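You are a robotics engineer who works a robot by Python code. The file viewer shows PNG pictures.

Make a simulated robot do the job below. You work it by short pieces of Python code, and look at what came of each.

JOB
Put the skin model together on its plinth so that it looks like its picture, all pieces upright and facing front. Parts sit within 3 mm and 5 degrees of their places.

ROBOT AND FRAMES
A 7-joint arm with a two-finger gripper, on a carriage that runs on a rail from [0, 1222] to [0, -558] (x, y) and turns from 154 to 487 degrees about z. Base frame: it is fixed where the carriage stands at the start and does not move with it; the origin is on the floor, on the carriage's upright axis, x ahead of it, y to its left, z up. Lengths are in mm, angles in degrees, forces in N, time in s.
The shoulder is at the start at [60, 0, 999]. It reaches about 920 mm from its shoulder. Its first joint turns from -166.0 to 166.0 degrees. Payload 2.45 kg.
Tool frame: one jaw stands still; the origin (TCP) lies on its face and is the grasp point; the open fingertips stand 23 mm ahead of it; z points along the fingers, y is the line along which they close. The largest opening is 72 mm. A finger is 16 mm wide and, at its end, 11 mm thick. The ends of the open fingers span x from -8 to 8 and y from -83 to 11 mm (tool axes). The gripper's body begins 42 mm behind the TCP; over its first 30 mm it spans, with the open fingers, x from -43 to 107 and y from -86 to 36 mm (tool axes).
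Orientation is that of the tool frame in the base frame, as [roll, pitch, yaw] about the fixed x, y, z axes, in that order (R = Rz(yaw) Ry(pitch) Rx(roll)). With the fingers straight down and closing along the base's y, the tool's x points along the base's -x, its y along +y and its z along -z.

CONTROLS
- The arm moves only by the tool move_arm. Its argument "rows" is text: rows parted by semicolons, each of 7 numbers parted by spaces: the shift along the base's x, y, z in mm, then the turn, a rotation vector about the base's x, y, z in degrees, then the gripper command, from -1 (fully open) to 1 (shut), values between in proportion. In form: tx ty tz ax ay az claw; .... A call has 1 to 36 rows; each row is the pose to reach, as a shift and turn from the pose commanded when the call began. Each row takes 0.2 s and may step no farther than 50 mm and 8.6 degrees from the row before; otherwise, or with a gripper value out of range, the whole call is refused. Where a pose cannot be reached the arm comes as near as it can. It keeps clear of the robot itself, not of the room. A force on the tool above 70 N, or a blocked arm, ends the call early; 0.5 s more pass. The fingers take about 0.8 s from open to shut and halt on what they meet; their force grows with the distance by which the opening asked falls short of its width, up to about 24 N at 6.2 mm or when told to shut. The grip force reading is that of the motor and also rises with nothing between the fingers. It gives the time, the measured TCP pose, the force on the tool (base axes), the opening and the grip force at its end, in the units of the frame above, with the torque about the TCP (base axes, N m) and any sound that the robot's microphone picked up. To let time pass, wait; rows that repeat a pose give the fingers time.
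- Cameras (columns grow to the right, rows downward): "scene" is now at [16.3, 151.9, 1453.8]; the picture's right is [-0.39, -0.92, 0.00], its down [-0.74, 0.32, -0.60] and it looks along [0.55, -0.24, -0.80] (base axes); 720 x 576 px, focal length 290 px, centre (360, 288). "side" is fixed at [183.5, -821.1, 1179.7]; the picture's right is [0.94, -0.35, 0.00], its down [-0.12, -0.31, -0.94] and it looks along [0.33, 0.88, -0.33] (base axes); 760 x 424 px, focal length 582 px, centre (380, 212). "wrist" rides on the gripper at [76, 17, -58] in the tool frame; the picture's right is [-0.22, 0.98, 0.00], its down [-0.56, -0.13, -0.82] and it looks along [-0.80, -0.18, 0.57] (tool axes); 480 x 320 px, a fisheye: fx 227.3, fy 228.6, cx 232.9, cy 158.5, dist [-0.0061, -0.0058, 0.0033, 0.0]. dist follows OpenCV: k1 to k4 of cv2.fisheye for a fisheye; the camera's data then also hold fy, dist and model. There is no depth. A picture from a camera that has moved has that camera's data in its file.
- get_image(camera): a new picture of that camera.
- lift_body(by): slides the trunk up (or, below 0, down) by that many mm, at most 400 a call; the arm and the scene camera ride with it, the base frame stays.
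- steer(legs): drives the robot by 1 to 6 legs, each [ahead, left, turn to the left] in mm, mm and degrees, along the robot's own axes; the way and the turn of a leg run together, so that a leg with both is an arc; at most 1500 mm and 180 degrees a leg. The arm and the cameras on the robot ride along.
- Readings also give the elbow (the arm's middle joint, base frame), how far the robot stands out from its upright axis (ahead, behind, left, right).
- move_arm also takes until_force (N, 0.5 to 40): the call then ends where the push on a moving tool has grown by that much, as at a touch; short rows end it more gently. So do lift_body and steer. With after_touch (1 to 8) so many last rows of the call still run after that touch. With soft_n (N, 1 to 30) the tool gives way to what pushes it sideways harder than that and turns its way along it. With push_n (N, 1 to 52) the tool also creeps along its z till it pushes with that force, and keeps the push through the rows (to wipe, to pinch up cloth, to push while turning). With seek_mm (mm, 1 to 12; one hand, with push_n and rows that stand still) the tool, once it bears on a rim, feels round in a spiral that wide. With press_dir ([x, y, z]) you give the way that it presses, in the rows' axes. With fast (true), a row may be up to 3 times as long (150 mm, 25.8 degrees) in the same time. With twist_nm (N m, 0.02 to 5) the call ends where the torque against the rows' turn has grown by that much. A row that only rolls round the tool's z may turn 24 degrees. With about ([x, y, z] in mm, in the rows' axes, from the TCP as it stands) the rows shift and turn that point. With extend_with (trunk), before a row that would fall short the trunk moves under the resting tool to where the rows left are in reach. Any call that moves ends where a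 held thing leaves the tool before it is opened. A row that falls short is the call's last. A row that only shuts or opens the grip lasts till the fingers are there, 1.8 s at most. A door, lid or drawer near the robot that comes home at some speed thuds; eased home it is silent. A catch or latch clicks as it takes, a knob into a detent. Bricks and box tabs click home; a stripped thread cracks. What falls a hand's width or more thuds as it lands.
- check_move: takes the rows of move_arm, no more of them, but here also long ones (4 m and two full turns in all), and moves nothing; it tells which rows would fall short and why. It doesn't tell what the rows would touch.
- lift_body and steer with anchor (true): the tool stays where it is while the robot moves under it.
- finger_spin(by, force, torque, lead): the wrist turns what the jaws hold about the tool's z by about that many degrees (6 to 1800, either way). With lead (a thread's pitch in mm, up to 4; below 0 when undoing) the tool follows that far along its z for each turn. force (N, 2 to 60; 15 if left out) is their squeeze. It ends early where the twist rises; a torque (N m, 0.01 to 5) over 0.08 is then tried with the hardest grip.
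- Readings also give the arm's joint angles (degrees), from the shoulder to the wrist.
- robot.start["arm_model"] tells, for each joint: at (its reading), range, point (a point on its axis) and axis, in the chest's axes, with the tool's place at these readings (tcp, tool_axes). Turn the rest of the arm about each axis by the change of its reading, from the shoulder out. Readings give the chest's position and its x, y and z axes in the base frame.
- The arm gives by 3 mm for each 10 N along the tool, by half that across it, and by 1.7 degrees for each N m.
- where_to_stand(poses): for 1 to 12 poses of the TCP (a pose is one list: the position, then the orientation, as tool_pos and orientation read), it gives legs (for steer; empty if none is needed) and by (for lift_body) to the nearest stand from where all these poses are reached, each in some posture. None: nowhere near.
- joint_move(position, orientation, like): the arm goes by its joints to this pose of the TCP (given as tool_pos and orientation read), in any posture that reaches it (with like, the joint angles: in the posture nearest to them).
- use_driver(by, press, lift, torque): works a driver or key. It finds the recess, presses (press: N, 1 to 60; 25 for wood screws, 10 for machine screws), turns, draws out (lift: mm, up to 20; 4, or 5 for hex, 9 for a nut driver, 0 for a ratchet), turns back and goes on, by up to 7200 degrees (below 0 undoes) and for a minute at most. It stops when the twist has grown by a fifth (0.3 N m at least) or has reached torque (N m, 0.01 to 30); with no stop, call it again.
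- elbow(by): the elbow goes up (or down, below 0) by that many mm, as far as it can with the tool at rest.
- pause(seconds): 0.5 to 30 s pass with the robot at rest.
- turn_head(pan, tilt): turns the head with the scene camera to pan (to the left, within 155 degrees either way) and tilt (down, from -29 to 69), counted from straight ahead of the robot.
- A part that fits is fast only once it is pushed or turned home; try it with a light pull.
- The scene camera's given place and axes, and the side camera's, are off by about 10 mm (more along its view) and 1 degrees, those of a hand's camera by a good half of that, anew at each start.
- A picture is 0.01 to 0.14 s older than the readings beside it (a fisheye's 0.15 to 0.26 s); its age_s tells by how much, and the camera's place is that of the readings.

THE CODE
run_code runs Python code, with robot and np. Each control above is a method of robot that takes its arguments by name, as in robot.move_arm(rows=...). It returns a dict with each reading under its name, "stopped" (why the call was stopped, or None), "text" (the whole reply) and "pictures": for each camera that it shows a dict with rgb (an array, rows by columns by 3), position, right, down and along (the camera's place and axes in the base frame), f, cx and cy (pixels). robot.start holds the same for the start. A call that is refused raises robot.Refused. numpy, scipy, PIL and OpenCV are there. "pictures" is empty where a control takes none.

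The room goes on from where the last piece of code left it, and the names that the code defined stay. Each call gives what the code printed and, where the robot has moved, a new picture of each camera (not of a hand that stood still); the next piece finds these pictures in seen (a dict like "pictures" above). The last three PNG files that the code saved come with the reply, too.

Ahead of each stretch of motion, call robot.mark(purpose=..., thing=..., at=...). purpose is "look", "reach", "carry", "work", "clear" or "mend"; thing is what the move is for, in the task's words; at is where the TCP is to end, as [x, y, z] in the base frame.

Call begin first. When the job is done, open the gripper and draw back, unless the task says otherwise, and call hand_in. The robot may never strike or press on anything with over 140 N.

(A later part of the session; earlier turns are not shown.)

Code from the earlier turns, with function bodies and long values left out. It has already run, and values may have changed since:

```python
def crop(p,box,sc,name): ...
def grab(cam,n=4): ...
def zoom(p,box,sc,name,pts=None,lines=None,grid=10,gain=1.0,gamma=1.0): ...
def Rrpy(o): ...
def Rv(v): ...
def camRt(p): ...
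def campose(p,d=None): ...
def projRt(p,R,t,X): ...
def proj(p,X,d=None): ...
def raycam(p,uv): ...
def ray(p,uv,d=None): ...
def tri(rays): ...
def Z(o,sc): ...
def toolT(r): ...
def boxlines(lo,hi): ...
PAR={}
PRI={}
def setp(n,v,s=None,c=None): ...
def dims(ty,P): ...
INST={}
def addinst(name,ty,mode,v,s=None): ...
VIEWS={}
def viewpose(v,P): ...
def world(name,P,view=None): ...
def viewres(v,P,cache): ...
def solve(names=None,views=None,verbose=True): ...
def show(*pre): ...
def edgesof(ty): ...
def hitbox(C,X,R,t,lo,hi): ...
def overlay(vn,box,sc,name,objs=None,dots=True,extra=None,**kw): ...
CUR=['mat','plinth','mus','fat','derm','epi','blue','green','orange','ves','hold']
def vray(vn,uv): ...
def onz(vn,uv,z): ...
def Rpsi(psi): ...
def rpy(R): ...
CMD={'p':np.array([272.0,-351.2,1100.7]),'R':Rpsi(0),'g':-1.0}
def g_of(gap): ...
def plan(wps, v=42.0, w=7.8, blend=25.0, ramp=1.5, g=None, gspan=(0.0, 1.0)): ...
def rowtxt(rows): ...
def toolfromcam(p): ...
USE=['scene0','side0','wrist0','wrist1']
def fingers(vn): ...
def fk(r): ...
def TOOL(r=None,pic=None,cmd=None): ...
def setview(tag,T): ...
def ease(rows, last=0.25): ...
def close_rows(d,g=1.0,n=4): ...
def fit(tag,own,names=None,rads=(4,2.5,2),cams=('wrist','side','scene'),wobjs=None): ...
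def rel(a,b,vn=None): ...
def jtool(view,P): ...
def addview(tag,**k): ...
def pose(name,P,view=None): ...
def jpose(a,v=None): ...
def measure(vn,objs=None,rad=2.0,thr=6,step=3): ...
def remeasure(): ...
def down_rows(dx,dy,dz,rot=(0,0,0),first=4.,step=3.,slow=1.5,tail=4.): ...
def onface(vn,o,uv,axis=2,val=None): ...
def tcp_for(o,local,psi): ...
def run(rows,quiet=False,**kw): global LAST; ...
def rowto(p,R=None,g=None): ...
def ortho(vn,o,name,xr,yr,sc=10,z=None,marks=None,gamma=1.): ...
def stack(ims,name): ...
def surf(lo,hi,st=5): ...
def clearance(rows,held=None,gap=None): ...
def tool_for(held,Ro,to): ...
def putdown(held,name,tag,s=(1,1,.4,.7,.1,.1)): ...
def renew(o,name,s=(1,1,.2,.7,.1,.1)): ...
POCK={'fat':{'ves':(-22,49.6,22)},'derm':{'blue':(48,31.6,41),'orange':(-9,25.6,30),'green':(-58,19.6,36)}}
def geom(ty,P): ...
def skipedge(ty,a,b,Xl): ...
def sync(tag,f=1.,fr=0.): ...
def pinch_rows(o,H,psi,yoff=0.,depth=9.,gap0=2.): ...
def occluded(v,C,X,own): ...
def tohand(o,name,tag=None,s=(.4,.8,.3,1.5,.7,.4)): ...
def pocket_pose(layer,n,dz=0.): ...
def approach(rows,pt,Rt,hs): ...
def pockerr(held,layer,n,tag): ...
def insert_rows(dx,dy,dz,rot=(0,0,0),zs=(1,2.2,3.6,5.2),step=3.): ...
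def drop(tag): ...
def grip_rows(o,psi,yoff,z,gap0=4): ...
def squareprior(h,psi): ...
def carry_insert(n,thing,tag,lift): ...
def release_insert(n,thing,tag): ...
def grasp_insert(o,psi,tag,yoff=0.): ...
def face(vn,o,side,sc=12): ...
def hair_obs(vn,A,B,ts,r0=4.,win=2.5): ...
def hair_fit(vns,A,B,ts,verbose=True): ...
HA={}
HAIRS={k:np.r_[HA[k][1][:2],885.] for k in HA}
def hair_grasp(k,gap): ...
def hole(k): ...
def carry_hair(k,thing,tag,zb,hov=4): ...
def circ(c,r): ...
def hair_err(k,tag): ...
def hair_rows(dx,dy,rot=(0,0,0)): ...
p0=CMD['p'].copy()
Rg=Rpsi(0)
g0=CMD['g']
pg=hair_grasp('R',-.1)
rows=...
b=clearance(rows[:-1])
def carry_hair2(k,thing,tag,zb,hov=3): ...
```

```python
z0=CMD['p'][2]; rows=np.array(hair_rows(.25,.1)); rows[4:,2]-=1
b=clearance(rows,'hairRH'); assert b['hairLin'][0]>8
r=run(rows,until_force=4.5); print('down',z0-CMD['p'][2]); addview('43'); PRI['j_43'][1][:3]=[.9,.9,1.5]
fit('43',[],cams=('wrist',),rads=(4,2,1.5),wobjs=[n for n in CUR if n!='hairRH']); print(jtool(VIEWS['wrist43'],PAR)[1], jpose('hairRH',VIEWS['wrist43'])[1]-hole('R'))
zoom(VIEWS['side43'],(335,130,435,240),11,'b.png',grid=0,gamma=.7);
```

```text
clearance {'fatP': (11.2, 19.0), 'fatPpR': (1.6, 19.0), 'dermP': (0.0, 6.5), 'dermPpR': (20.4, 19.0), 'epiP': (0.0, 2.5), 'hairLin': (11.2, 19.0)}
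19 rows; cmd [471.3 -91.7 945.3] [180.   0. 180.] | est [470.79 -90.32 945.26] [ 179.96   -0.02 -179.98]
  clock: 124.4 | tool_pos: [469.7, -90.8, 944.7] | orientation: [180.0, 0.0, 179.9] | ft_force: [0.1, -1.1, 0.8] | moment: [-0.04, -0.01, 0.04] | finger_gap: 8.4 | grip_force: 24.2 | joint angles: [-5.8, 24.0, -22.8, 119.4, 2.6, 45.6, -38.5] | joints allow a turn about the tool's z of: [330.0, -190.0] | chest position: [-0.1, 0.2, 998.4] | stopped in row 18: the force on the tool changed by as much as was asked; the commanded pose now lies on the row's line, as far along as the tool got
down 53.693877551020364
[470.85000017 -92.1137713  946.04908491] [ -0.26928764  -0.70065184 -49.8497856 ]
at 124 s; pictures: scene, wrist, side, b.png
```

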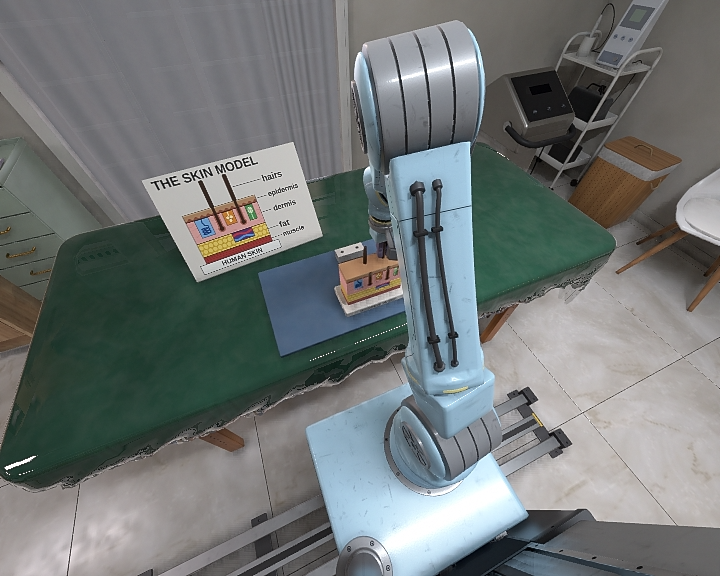

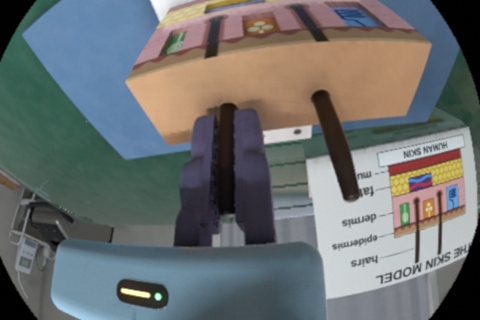

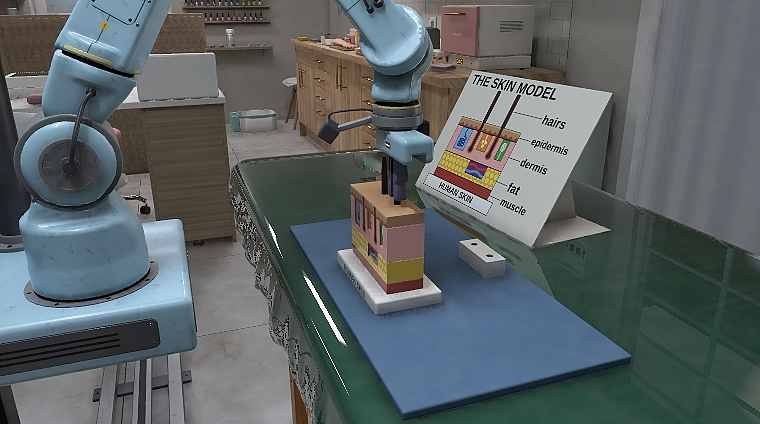

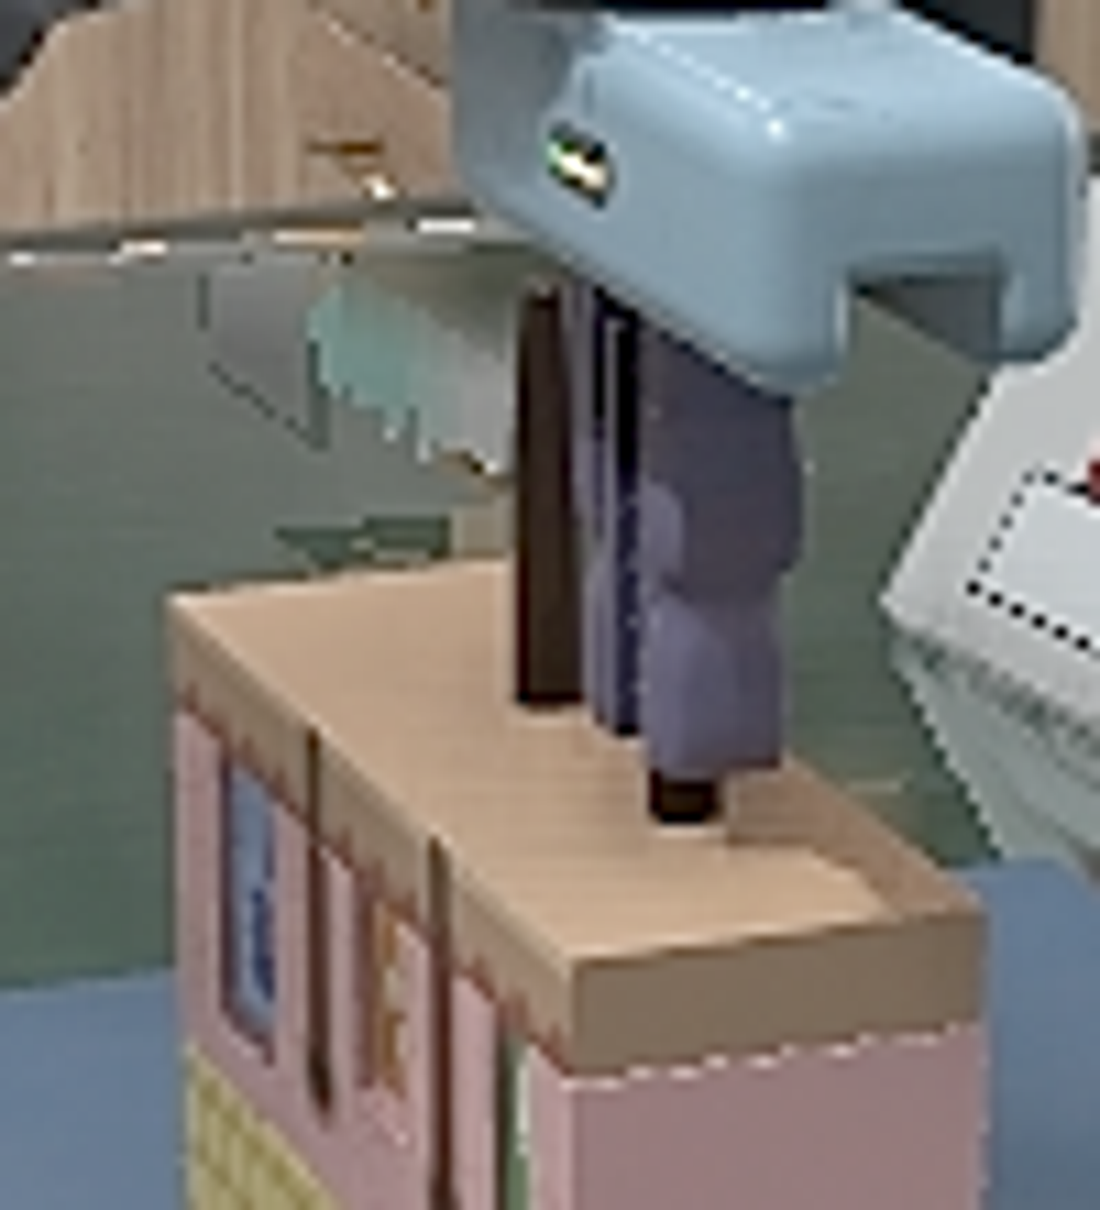

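```python
import inspect
p0=CMD['p'].copy()
ret=np.array([380,-230,1080.])
CUR.remove('hairRH'); HAIRS['Rin']=hole('R')+[0,0,57.]
robot.mark(purpose='clear',thing='right hair',at=ret.tolist())
run([[0,0,0,0,0,0,g_of(22)]])
rows=plan([(p0+[0,5,4],None),(p0+[0,5,85],None),(ret,None)],blend=[2,22],g=-1,gspan=(.35,1))
print(rows.round(1))
try:
    print(clearance(rows))
except Exception as e: print('err',e)
print(robot.check_move(rows=rowtxt(rows))['text'])
```

```text
1 rows; cmd [471.3 -91.7 945.3] [180.   0. 180.] | est [470.7  -90.31 944.8 ] [ 179.97   -0.06 -179.98]
  clock: 125.0 | tool_pos: [469.6, -90.8, 944.6] | orientation: [180.0, 0.0, 179.9] | ft_force: [0.8, 0.8, -0.3] | mean force: [0.21, -0.26, 0.38] | moment: [-0.02, 0.02, 0.0] | finger_gap: 22.2 | grip_force: 0.1 | joint angles: [-5.8, 24.1, -22.8, 119.4, 2.6, 45.6, -38.5] | joints allow a turn about the tool's z of: [330.0, -190.0] | chest position: [-0.1, 0.2, 998.5]
[[   0.     5.    11.1    0.     0.     0.     0.4]
 [   0.     5.    47.6    0.     0.     0.     0.4]
 [  -4.8   -2.5   84.8    0.     0.     0.     0.4]
 [ -24.7  -33.7   98.4    0.     0.     0.    -1. ]
 [ -45.2  -65.9  109.6    0.     0.     0.    -1. ]
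 [ -65.7  -98.1  120.8    0.     0.     0.    -1. ]
 [ -84.5 -127.6  131.     0.     0.     0.    -1. ]
 [ -91.3 -138.3  134.7    0.     0.     0.    -1. ]]
clearance {'dermP': (27.1, 0.25), 'dermPpR': (18.3, 0.25), 'epiP': (10.7, 0.25), 'hairLin': (18.7, 0.25), 'hairRin': (1.3, 0.25)}
{'plinth': (126.9, 0.25), 'plinthpL': (141.8, 0.25), 'plinthpR': (117.3, 0.25), 'musQ': (109.5, 0.25), 'musQpL': (118.7, 0.25), 'musQpR': (100.0, 0.25), 'fatP': (77.3, 0.25), 'fatPpL': (84.8, 0.25), 'fatPpR': (68.0, 0.25), 'dermP': (27.1, 0.25), 'dermPpL': (83.1, 1.0), 'dermPpR': (18.3, 0.25), 'epiP': (10.7, 0.25), 'hold': (179.9, 0.25), 'hairLin': (18.7, 0.25), 'hairRin': (1.3, 0.25), 'card': (323.9, 0.25)}
every row is in reach
at 125 s; pictures: scene, wrist, side
```

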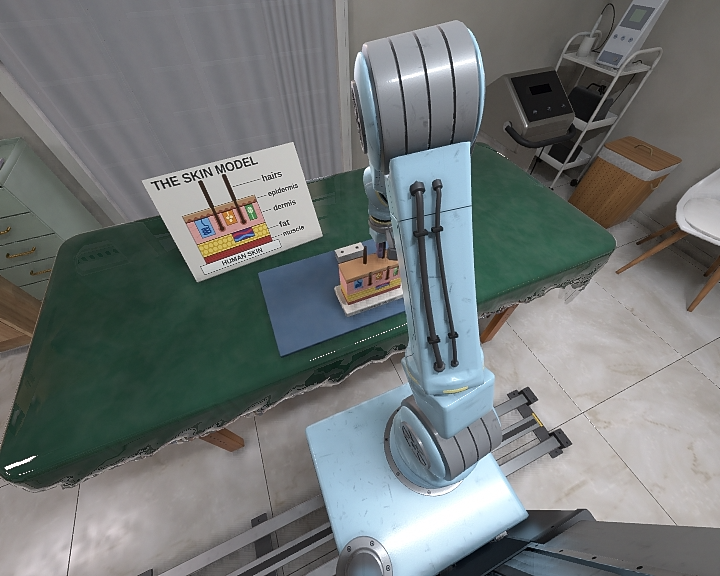

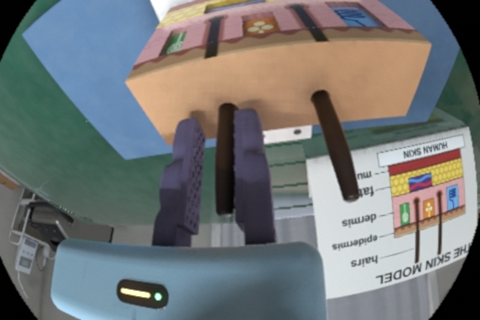

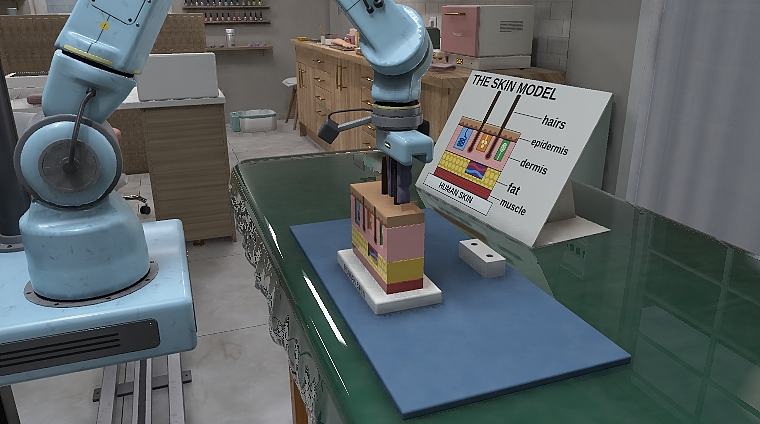

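```python
run(rows)
```

```text
8 rows; cmd [ 380. -230. 1080.] [180.   0. 180.] | est [ 379.89 -227.38 1079.16] [-179.9     0.23 -179.94]
  clock: 127.1 | tool_pos: [379.8, -228.4, 1079.8] | orientation: [-179.9, 0.2, -179.9] | ft_force: [-0.5, -0.6, -0.1] | moment: [0.01, 0.01, 0.0] | finger_gap: 71.3 | grip_force: 0.0 | joint angles: [7.2, 9.2, -31.8, 113.1, -13.3, 69.2, -60.7] | joints allow a turn about the tool's z of: [350.0, -110.0] | chest position: [-0.1, 0.2, 998.5]
at 127 s; pictures: scene, wrist, side
```

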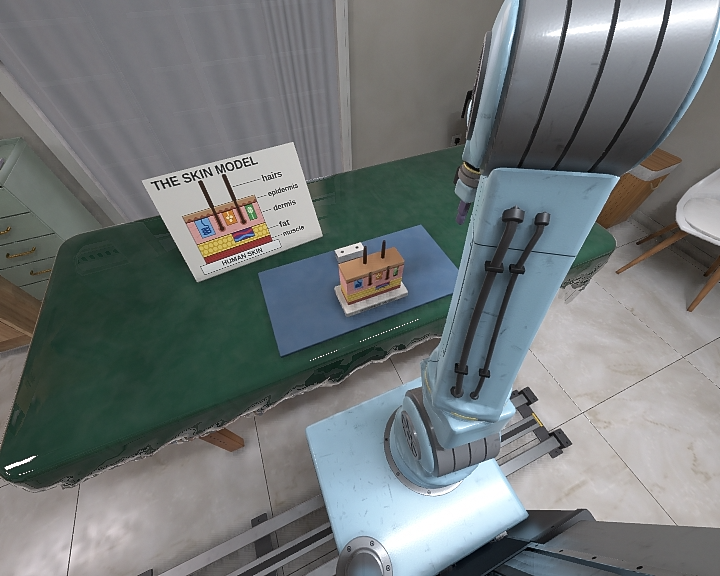

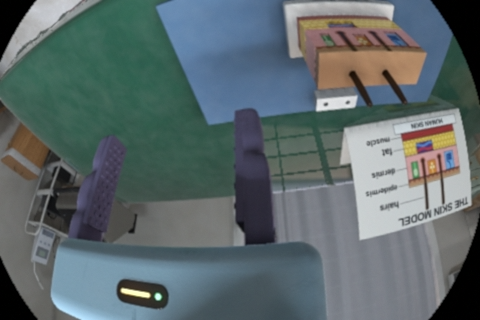

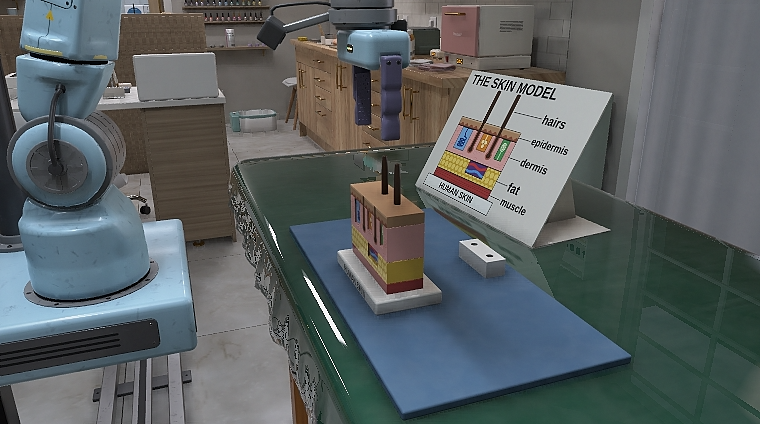

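```python
addview('44')
zoom(VIEWS['side44'],(320,60,620,320),4,'a.png',grid=0)
zoom(VIEWS['scene44'],(170,160,420,320),5,'b.png',grid=0)
from PIL import Image
im=Image.fromarray(np.array(seen['wrist']['rgb'])).crop((270,0,480,240)).rotate(180).resize((1050,1200),Image.LANCZOS); im.save('c.png')
```

```text
at 127 s; pictures: a.png, b.png, c.png
```

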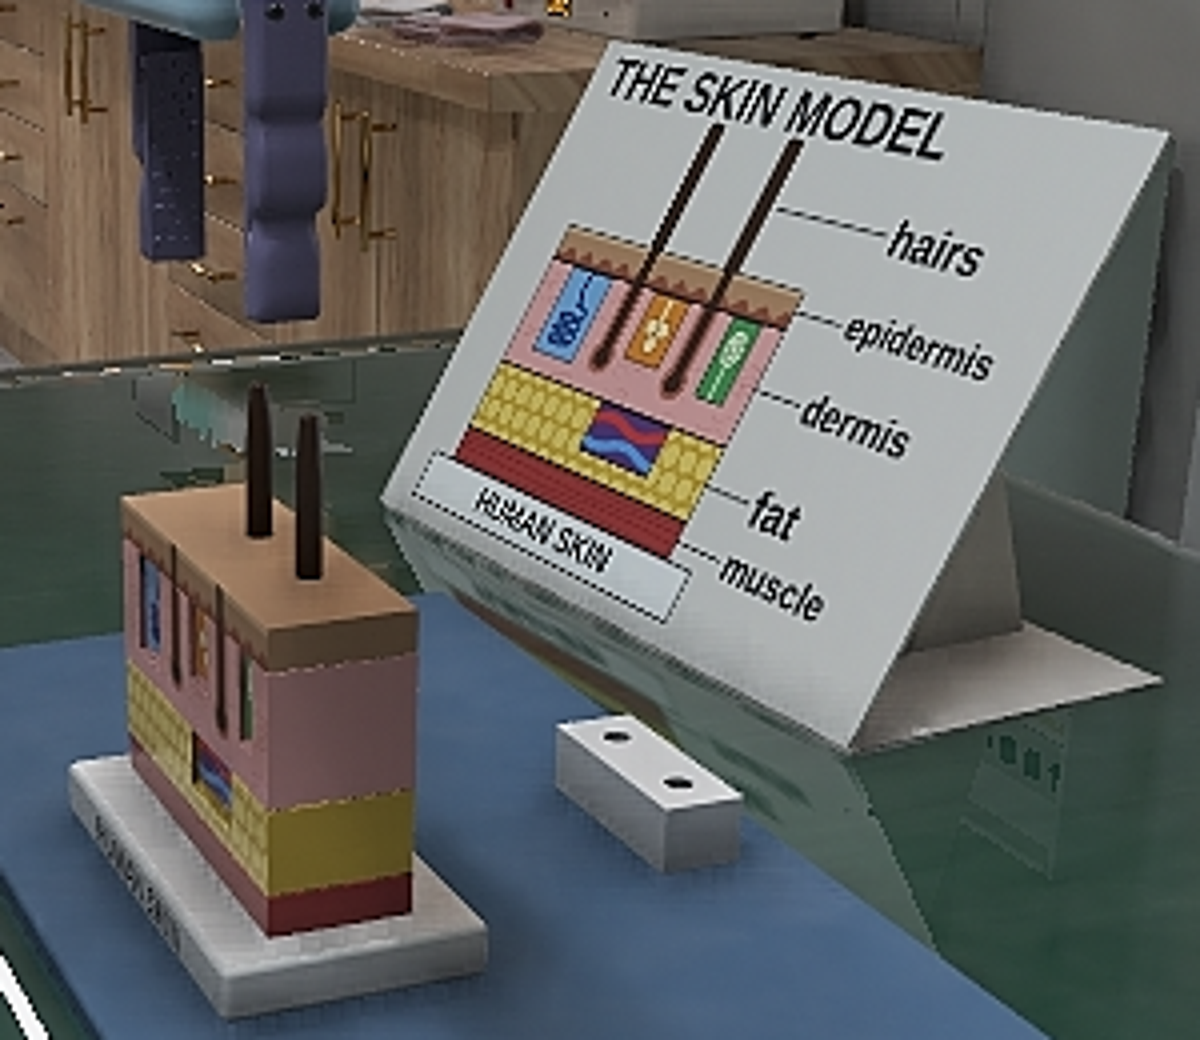

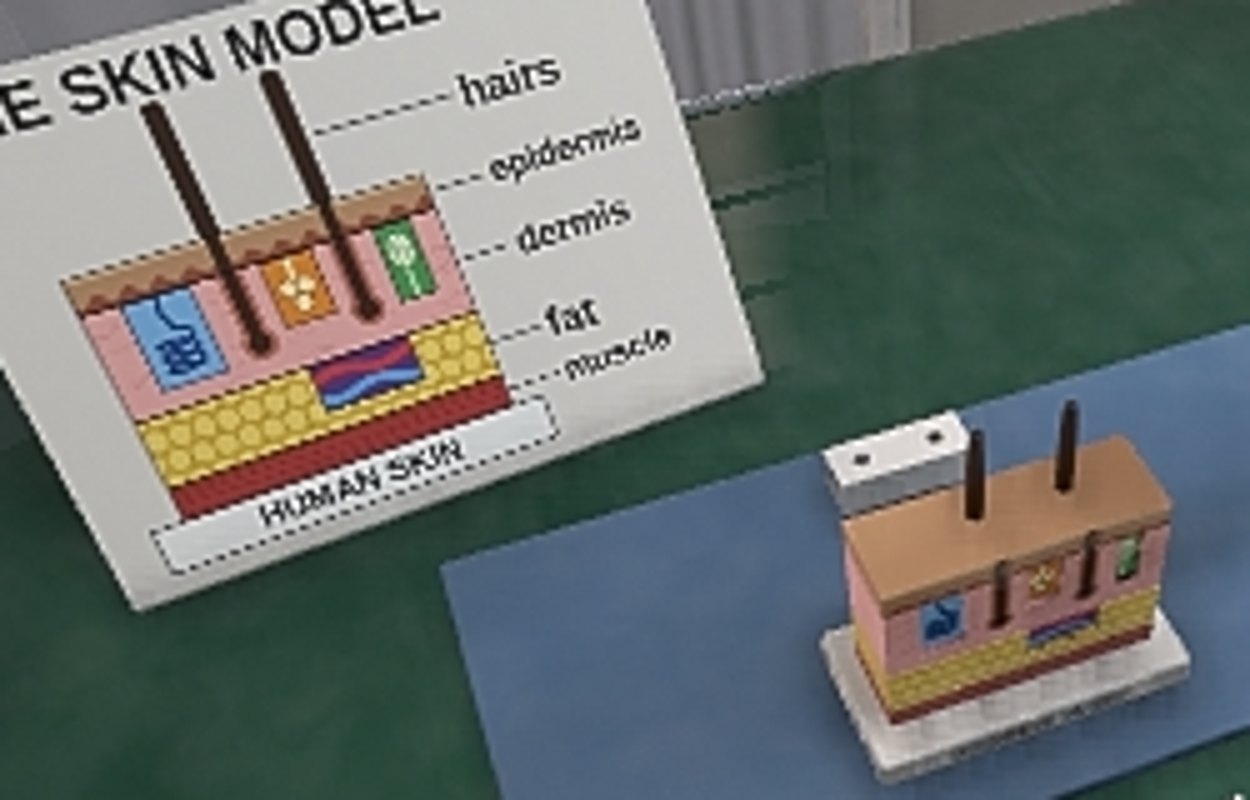

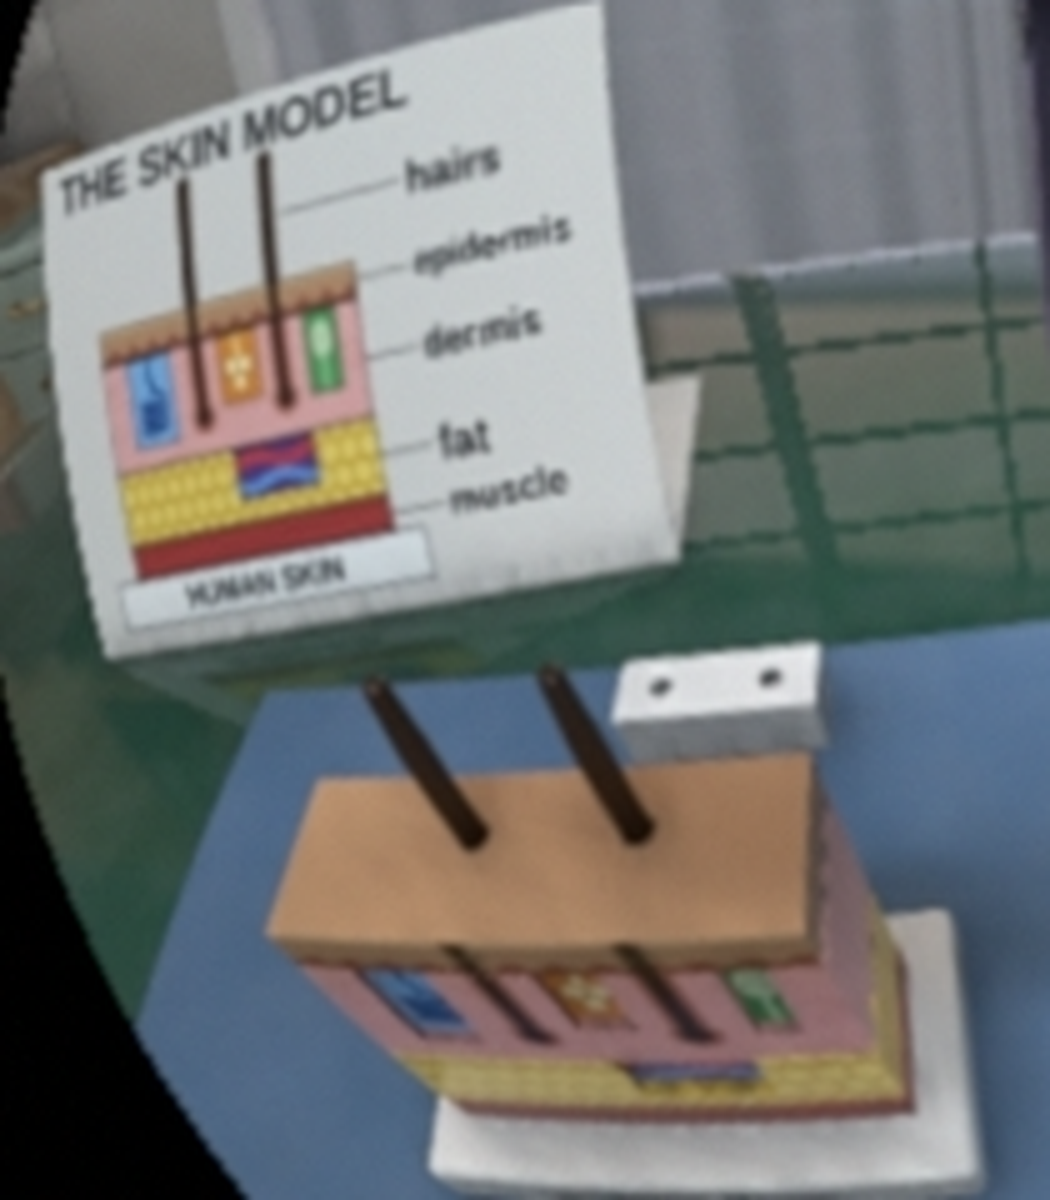

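```python
for s in 'LR':
    h=hole(s); A,B=hair_fit(['side44','scene44'],h.copy(),h+[0,0,57.],[8,14,20,26,32,38,44]); print(s,h.round(1),'tilt',np.degrees(np.arctan2(np.linalg.norm((B-A)[:2]),57)).round(2))
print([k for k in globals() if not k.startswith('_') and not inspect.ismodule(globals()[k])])
print(list(VIEWS.keys()))
zoom(VIEWS['side44'],(345,185,405,300),10,'a.png',grid=0)
zoom(VIEWS['scene44'],(335,250,415,315),14,'b.png',grid=0)
```

```text
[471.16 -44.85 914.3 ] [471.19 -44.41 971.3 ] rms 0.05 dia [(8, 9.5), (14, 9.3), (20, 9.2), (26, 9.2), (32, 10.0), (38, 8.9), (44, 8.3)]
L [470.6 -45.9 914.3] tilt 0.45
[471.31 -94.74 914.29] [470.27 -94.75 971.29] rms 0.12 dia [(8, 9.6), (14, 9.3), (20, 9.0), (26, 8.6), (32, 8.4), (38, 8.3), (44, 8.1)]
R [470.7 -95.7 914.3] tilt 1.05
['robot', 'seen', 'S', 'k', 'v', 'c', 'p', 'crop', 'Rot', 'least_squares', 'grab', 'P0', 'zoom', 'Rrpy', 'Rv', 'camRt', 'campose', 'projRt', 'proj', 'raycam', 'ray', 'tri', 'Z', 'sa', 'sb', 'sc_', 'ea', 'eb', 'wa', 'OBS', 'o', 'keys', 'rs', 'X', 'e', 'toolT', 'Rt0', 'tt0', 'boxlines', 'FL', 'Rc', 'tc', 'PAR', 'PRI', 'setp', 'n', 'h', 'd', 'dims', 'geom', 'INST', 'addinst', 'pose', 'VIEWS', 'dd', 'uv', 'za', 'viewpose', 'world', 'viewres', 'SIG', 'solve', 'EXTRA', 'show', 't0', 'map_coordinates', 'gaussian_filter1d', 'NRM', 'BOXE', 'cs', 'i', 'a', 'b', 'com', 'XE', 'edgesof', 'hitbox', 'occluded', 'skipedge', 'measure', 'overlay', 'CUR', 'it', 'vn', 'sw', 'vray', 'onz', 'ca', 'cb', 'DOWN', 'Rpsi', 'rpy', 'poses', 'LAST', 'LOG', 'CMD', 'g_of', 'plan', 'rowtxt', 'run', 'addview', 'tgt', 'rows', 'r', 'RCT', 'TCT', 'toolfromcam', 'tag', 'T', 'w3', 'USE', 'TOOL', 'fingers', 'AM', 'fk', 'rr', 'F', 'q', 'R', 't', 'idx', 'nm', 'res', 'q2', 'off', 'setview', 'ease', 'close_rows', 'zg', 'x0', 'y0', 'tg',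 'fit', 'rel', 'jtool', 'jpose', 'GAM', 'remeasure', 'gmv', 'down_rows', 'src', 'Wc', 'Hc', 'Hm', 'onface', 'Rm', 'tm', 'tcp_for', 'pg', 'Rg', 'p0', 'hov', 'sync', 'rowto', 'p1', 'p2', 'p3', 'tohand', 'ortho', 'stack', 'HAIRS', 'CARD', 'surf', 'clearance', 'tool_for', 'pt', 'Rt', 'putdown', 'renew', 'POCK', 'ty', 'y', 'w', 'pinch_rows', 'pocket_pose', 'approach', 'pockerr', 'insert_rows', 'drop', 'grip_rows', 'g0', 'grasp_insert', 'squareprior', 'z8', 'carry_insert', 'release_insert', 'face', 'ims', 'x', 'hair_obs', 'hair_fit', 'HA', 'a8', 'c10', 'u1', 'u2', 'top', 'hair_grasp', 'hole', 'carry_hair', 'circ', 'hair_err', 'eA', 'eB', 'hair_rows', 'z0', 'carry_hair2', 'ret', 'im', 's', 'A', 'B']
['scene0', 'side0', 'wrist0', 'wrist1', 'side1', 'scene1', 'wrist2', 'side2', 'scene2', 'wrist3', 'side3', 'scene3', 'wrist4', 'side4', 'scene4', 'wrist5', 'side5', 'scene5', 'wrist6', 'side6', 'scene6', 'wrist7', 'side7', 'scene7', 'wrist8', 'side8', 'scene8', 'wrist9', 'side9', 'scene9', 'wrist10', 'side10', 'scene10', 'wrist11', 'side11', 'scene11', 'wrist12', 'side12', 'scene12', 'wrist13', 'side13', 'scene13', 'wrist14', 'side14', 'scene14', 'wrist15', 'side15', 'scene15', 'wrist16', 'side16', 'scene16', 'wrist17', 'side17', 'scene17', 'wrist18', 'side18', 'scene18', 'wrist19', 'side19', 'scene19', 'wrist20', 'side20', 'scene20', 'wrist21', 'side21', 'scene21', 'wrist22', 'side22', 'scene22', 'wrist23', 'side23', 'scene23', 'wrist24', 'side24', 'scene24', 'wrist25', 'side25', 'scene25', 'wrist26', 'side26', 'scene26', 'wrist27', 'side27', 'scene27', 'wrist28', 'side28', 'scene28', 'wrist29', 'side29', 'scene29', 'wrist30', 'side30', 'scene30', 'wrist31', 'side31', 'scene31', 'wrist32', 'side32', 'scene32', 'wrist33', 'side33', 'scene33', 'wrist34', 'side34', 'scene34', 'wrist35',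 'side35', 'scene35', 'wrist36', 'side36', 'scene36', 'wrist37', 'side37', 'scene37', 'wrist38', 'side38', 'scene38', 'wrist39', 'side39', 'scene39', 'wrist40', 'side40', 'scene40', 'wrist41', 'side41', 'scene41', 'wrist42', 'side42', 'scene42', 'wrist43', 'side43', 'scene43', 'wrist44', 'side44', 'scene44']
at 127 s; pictures: a.png, b.png
```

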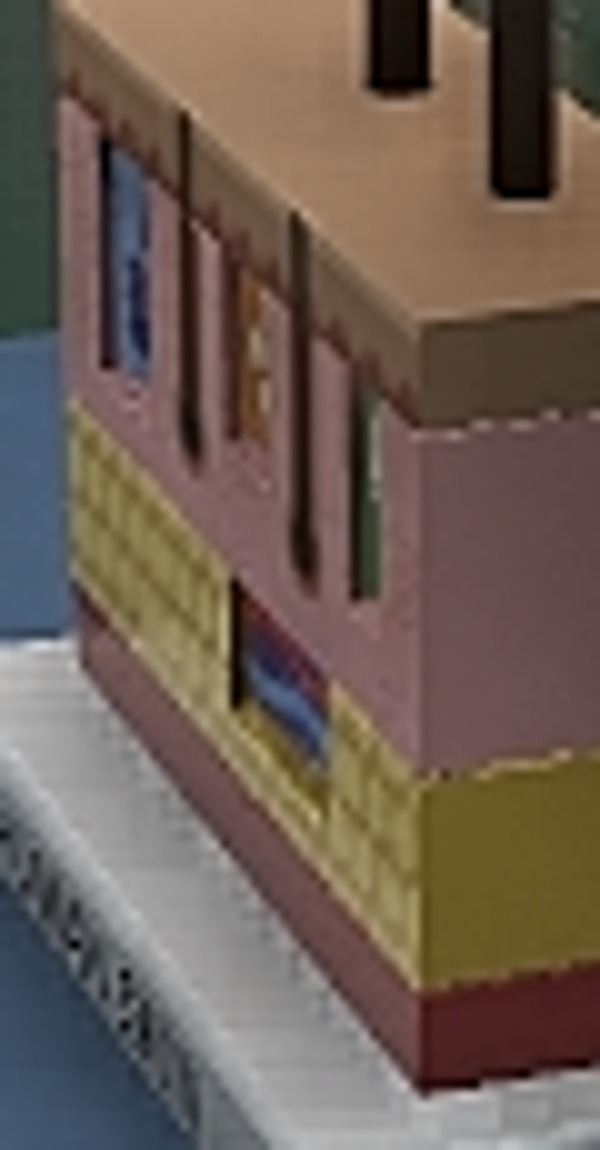

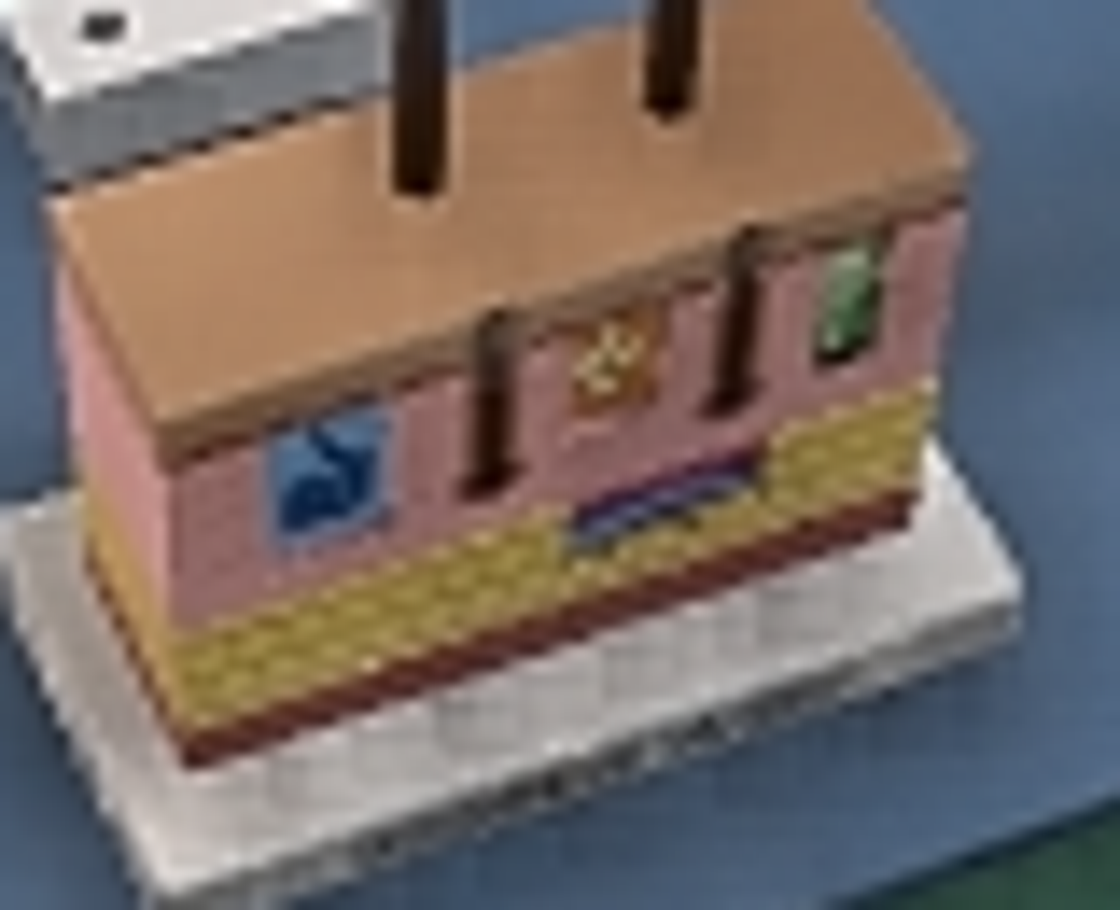

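```python
print(POCK)
print({k:v for k,v in INST.items()})
print({k:np.round(v,1) for k,v in PAR.items() if not k.startswith(('j_','wrist','t_'))  and np.size(v)<=6 and not any(ch.isdigit() for ch in k)})
```

```text
{'fat': {'ves': (-22, 49.6, 22)}, 'derm': {'blue': (48, 31.6, 41), 'orange': (-9, 25.6, 30), 'green': (-58, 19.6, 36)}}
{'plinth': ('plinth', 'mat'), 'mus': ('mus', 'mat'), 'derm': ('derm', 'mat'), 'epi': ('epi', 'mat'), 'blue': ('blue', 'mat'), 'green': ('green', 'mat'), 'orange': ('orange', 'mat'), 'ves': ('ves', 'mat'), 'hold': ('hold', 'mat'), 'mat': ('mat', 'under'), 'fat': ('fat', 'free'), 'musH': ('mus', 'hand'), 'musP': ('mus', 'free'), 'fatH': ('fat', 'hand'), 'fatP': ('fat', 'free'), 'musQ': ('mus', 'free'), 'vesH': ('ves', 'hand'), 'dermH': ('derm', 'hand'), 'dermH2': ('derm', 'hand'), 'dermP': ('derm', 'free'), 'blueH': ('blue', 'hand'), 'greenH': ('green', 'hand'), 'orangeH': ('orange', 'hand'), 'epiH': ('epi', 'hand'), 'epiP': ('epi', 'free'), 'hairLH': ('hair', 'hand'), 'hairRH': ('hair', 'hand')}
{'c_side': array([-1.7, -3. ,  3.7, -0.4, -0.6,  0.2]), 'c_scene': array([-6.6, -3.7, -6.9,  0.4, -0.3, -0.2]), 'c_wrist': array([-2. , -5.1, -4.5, -1.2,  0.1,  0.1]), 'zmat': array([777.9]), 'd_layer': array([ 55. , 160.1]), 'h_mus': array([15.6]), 'h_fat': array([31.8]), 'h_derm': array([50.]), 'h_epi': array([15.7]), 'd_plinth': array([ 98.9, 187.7,  20.3]), 'd_blue': array([11.6, 29.7, 39.6]), 'd_green': array([12.1, 17.8, 33.7]), 'd_orange': array([11.8, 23.7, 29.6]), 'd_ves': array([11.6, 47.5, 21.4]), 'd_hold': array([34.1, 89.7, 27.4]), 'd_mat': array([297.1, 577.9,   8. ]), 'p_plinth': array([ 14.5,  66. , -66.1]), 'p_mus': array([ 13.7,  51.4, -52.4]), 'p_fat': array([ 14.3,  38.1, -37.3]), 'p_derm': array([ 13.9,  69.9, -70.4]), 'holes':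 array([  6.1,  16.3, -33.5]), 'pegh': array([3.6]), 'x_plinth': array([465.4, -61.7,  -0. ]), 'x_mus': array([ 420.3, -262.9,   -0. ]), 'x_derm': array([625.2, 127.1,   0. ]), 'x_epi': array([440.4, 168.9, 195.5]), 'x_blue': array([530.1, 149.9,  45.4]), 'x_green': array([520.2,  91.2,  -1.5]), 'x_orange': array([ 532.4, -307. ,  -63.6]), 'x_ves': array([ 513.5, -179.9,   98.3]), 'x_hold': array([630.6, -63.2,   0. ]), 'x_mat': array([525.2, -62.6,  -0.1]), 'x_fat': array([ 695.4, -235.8,  774.7,  150.7,   -0.1,    8.1]), 'x_musH': array([ -0.2, -27.3,  28.4, -89.9,   0.5,   0. ]), 'x_musP': array([465.8, -63.4, 799.9,   0.1,   0. ,   0. ]), 'x_fatH': array([-10.1, -27.5,  30.6,  90. ,  -0. ,   0.1]), 'x_fatP': array([464.8, -62.6, 815.9,  -0.2,  -0. ,   0.1]), 'x_musQ': array([465. , -62.3, 800. ,  -0.4,   0.2,  -0. ]), 'k_x': array([-11.2, -24.3]), 'k_ves': array([-22.1,  49.5,  22. ]), 'k_blue': array([48.1, 31.3, 41. ]), 'k_orange': array([-8.8, 25.2, 30. ]), 'k_green': array([-57.8,  19.2,  36. ]), 'x_vesH': array([ 1.4, -5.8, 35.6, 89.9,  0.6, -0.2]), 'x_dermH': array([-13.3, -27.4,  44.7,  90.1,   0.2,  -0. ]), 'x_dermP': array([464.9, -62.5, 848. ,  -0. ,   0.1,  -0. ]), 'x_blueH': array([-0.3, -5.4, 53.4, 90.4, -0.3, -0.2]), 'x_greenH': array([ 0.2, -6.1, 47.5, 89.8,  0.8,  0.1]), 'x_orangeH': array([ 0. , -5.8, 43.9, 89.9, -0.1, -0.2]), 'x_epiH': array([ -0.1, -27.2,  26.1, -90.4,   0.1,   0.1]), 'x_epiP': array([464.7, -62.2, 898.6,   0.1,   0. ,  -0.2]), 'd_hair': array([  9.,   9., 107.]), 'x_hairLH': array([ 0. , -4.3, 81.5, -0. ,  0. , -0. ]), 'x_hairRH': array([ 0.3, -4.4, 81.6,  0. ,  0. , -0. ])}
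at 127 s; pictures: none, as the robot has not moved
```

Request:
hand_in()

```text
Handed in.
```

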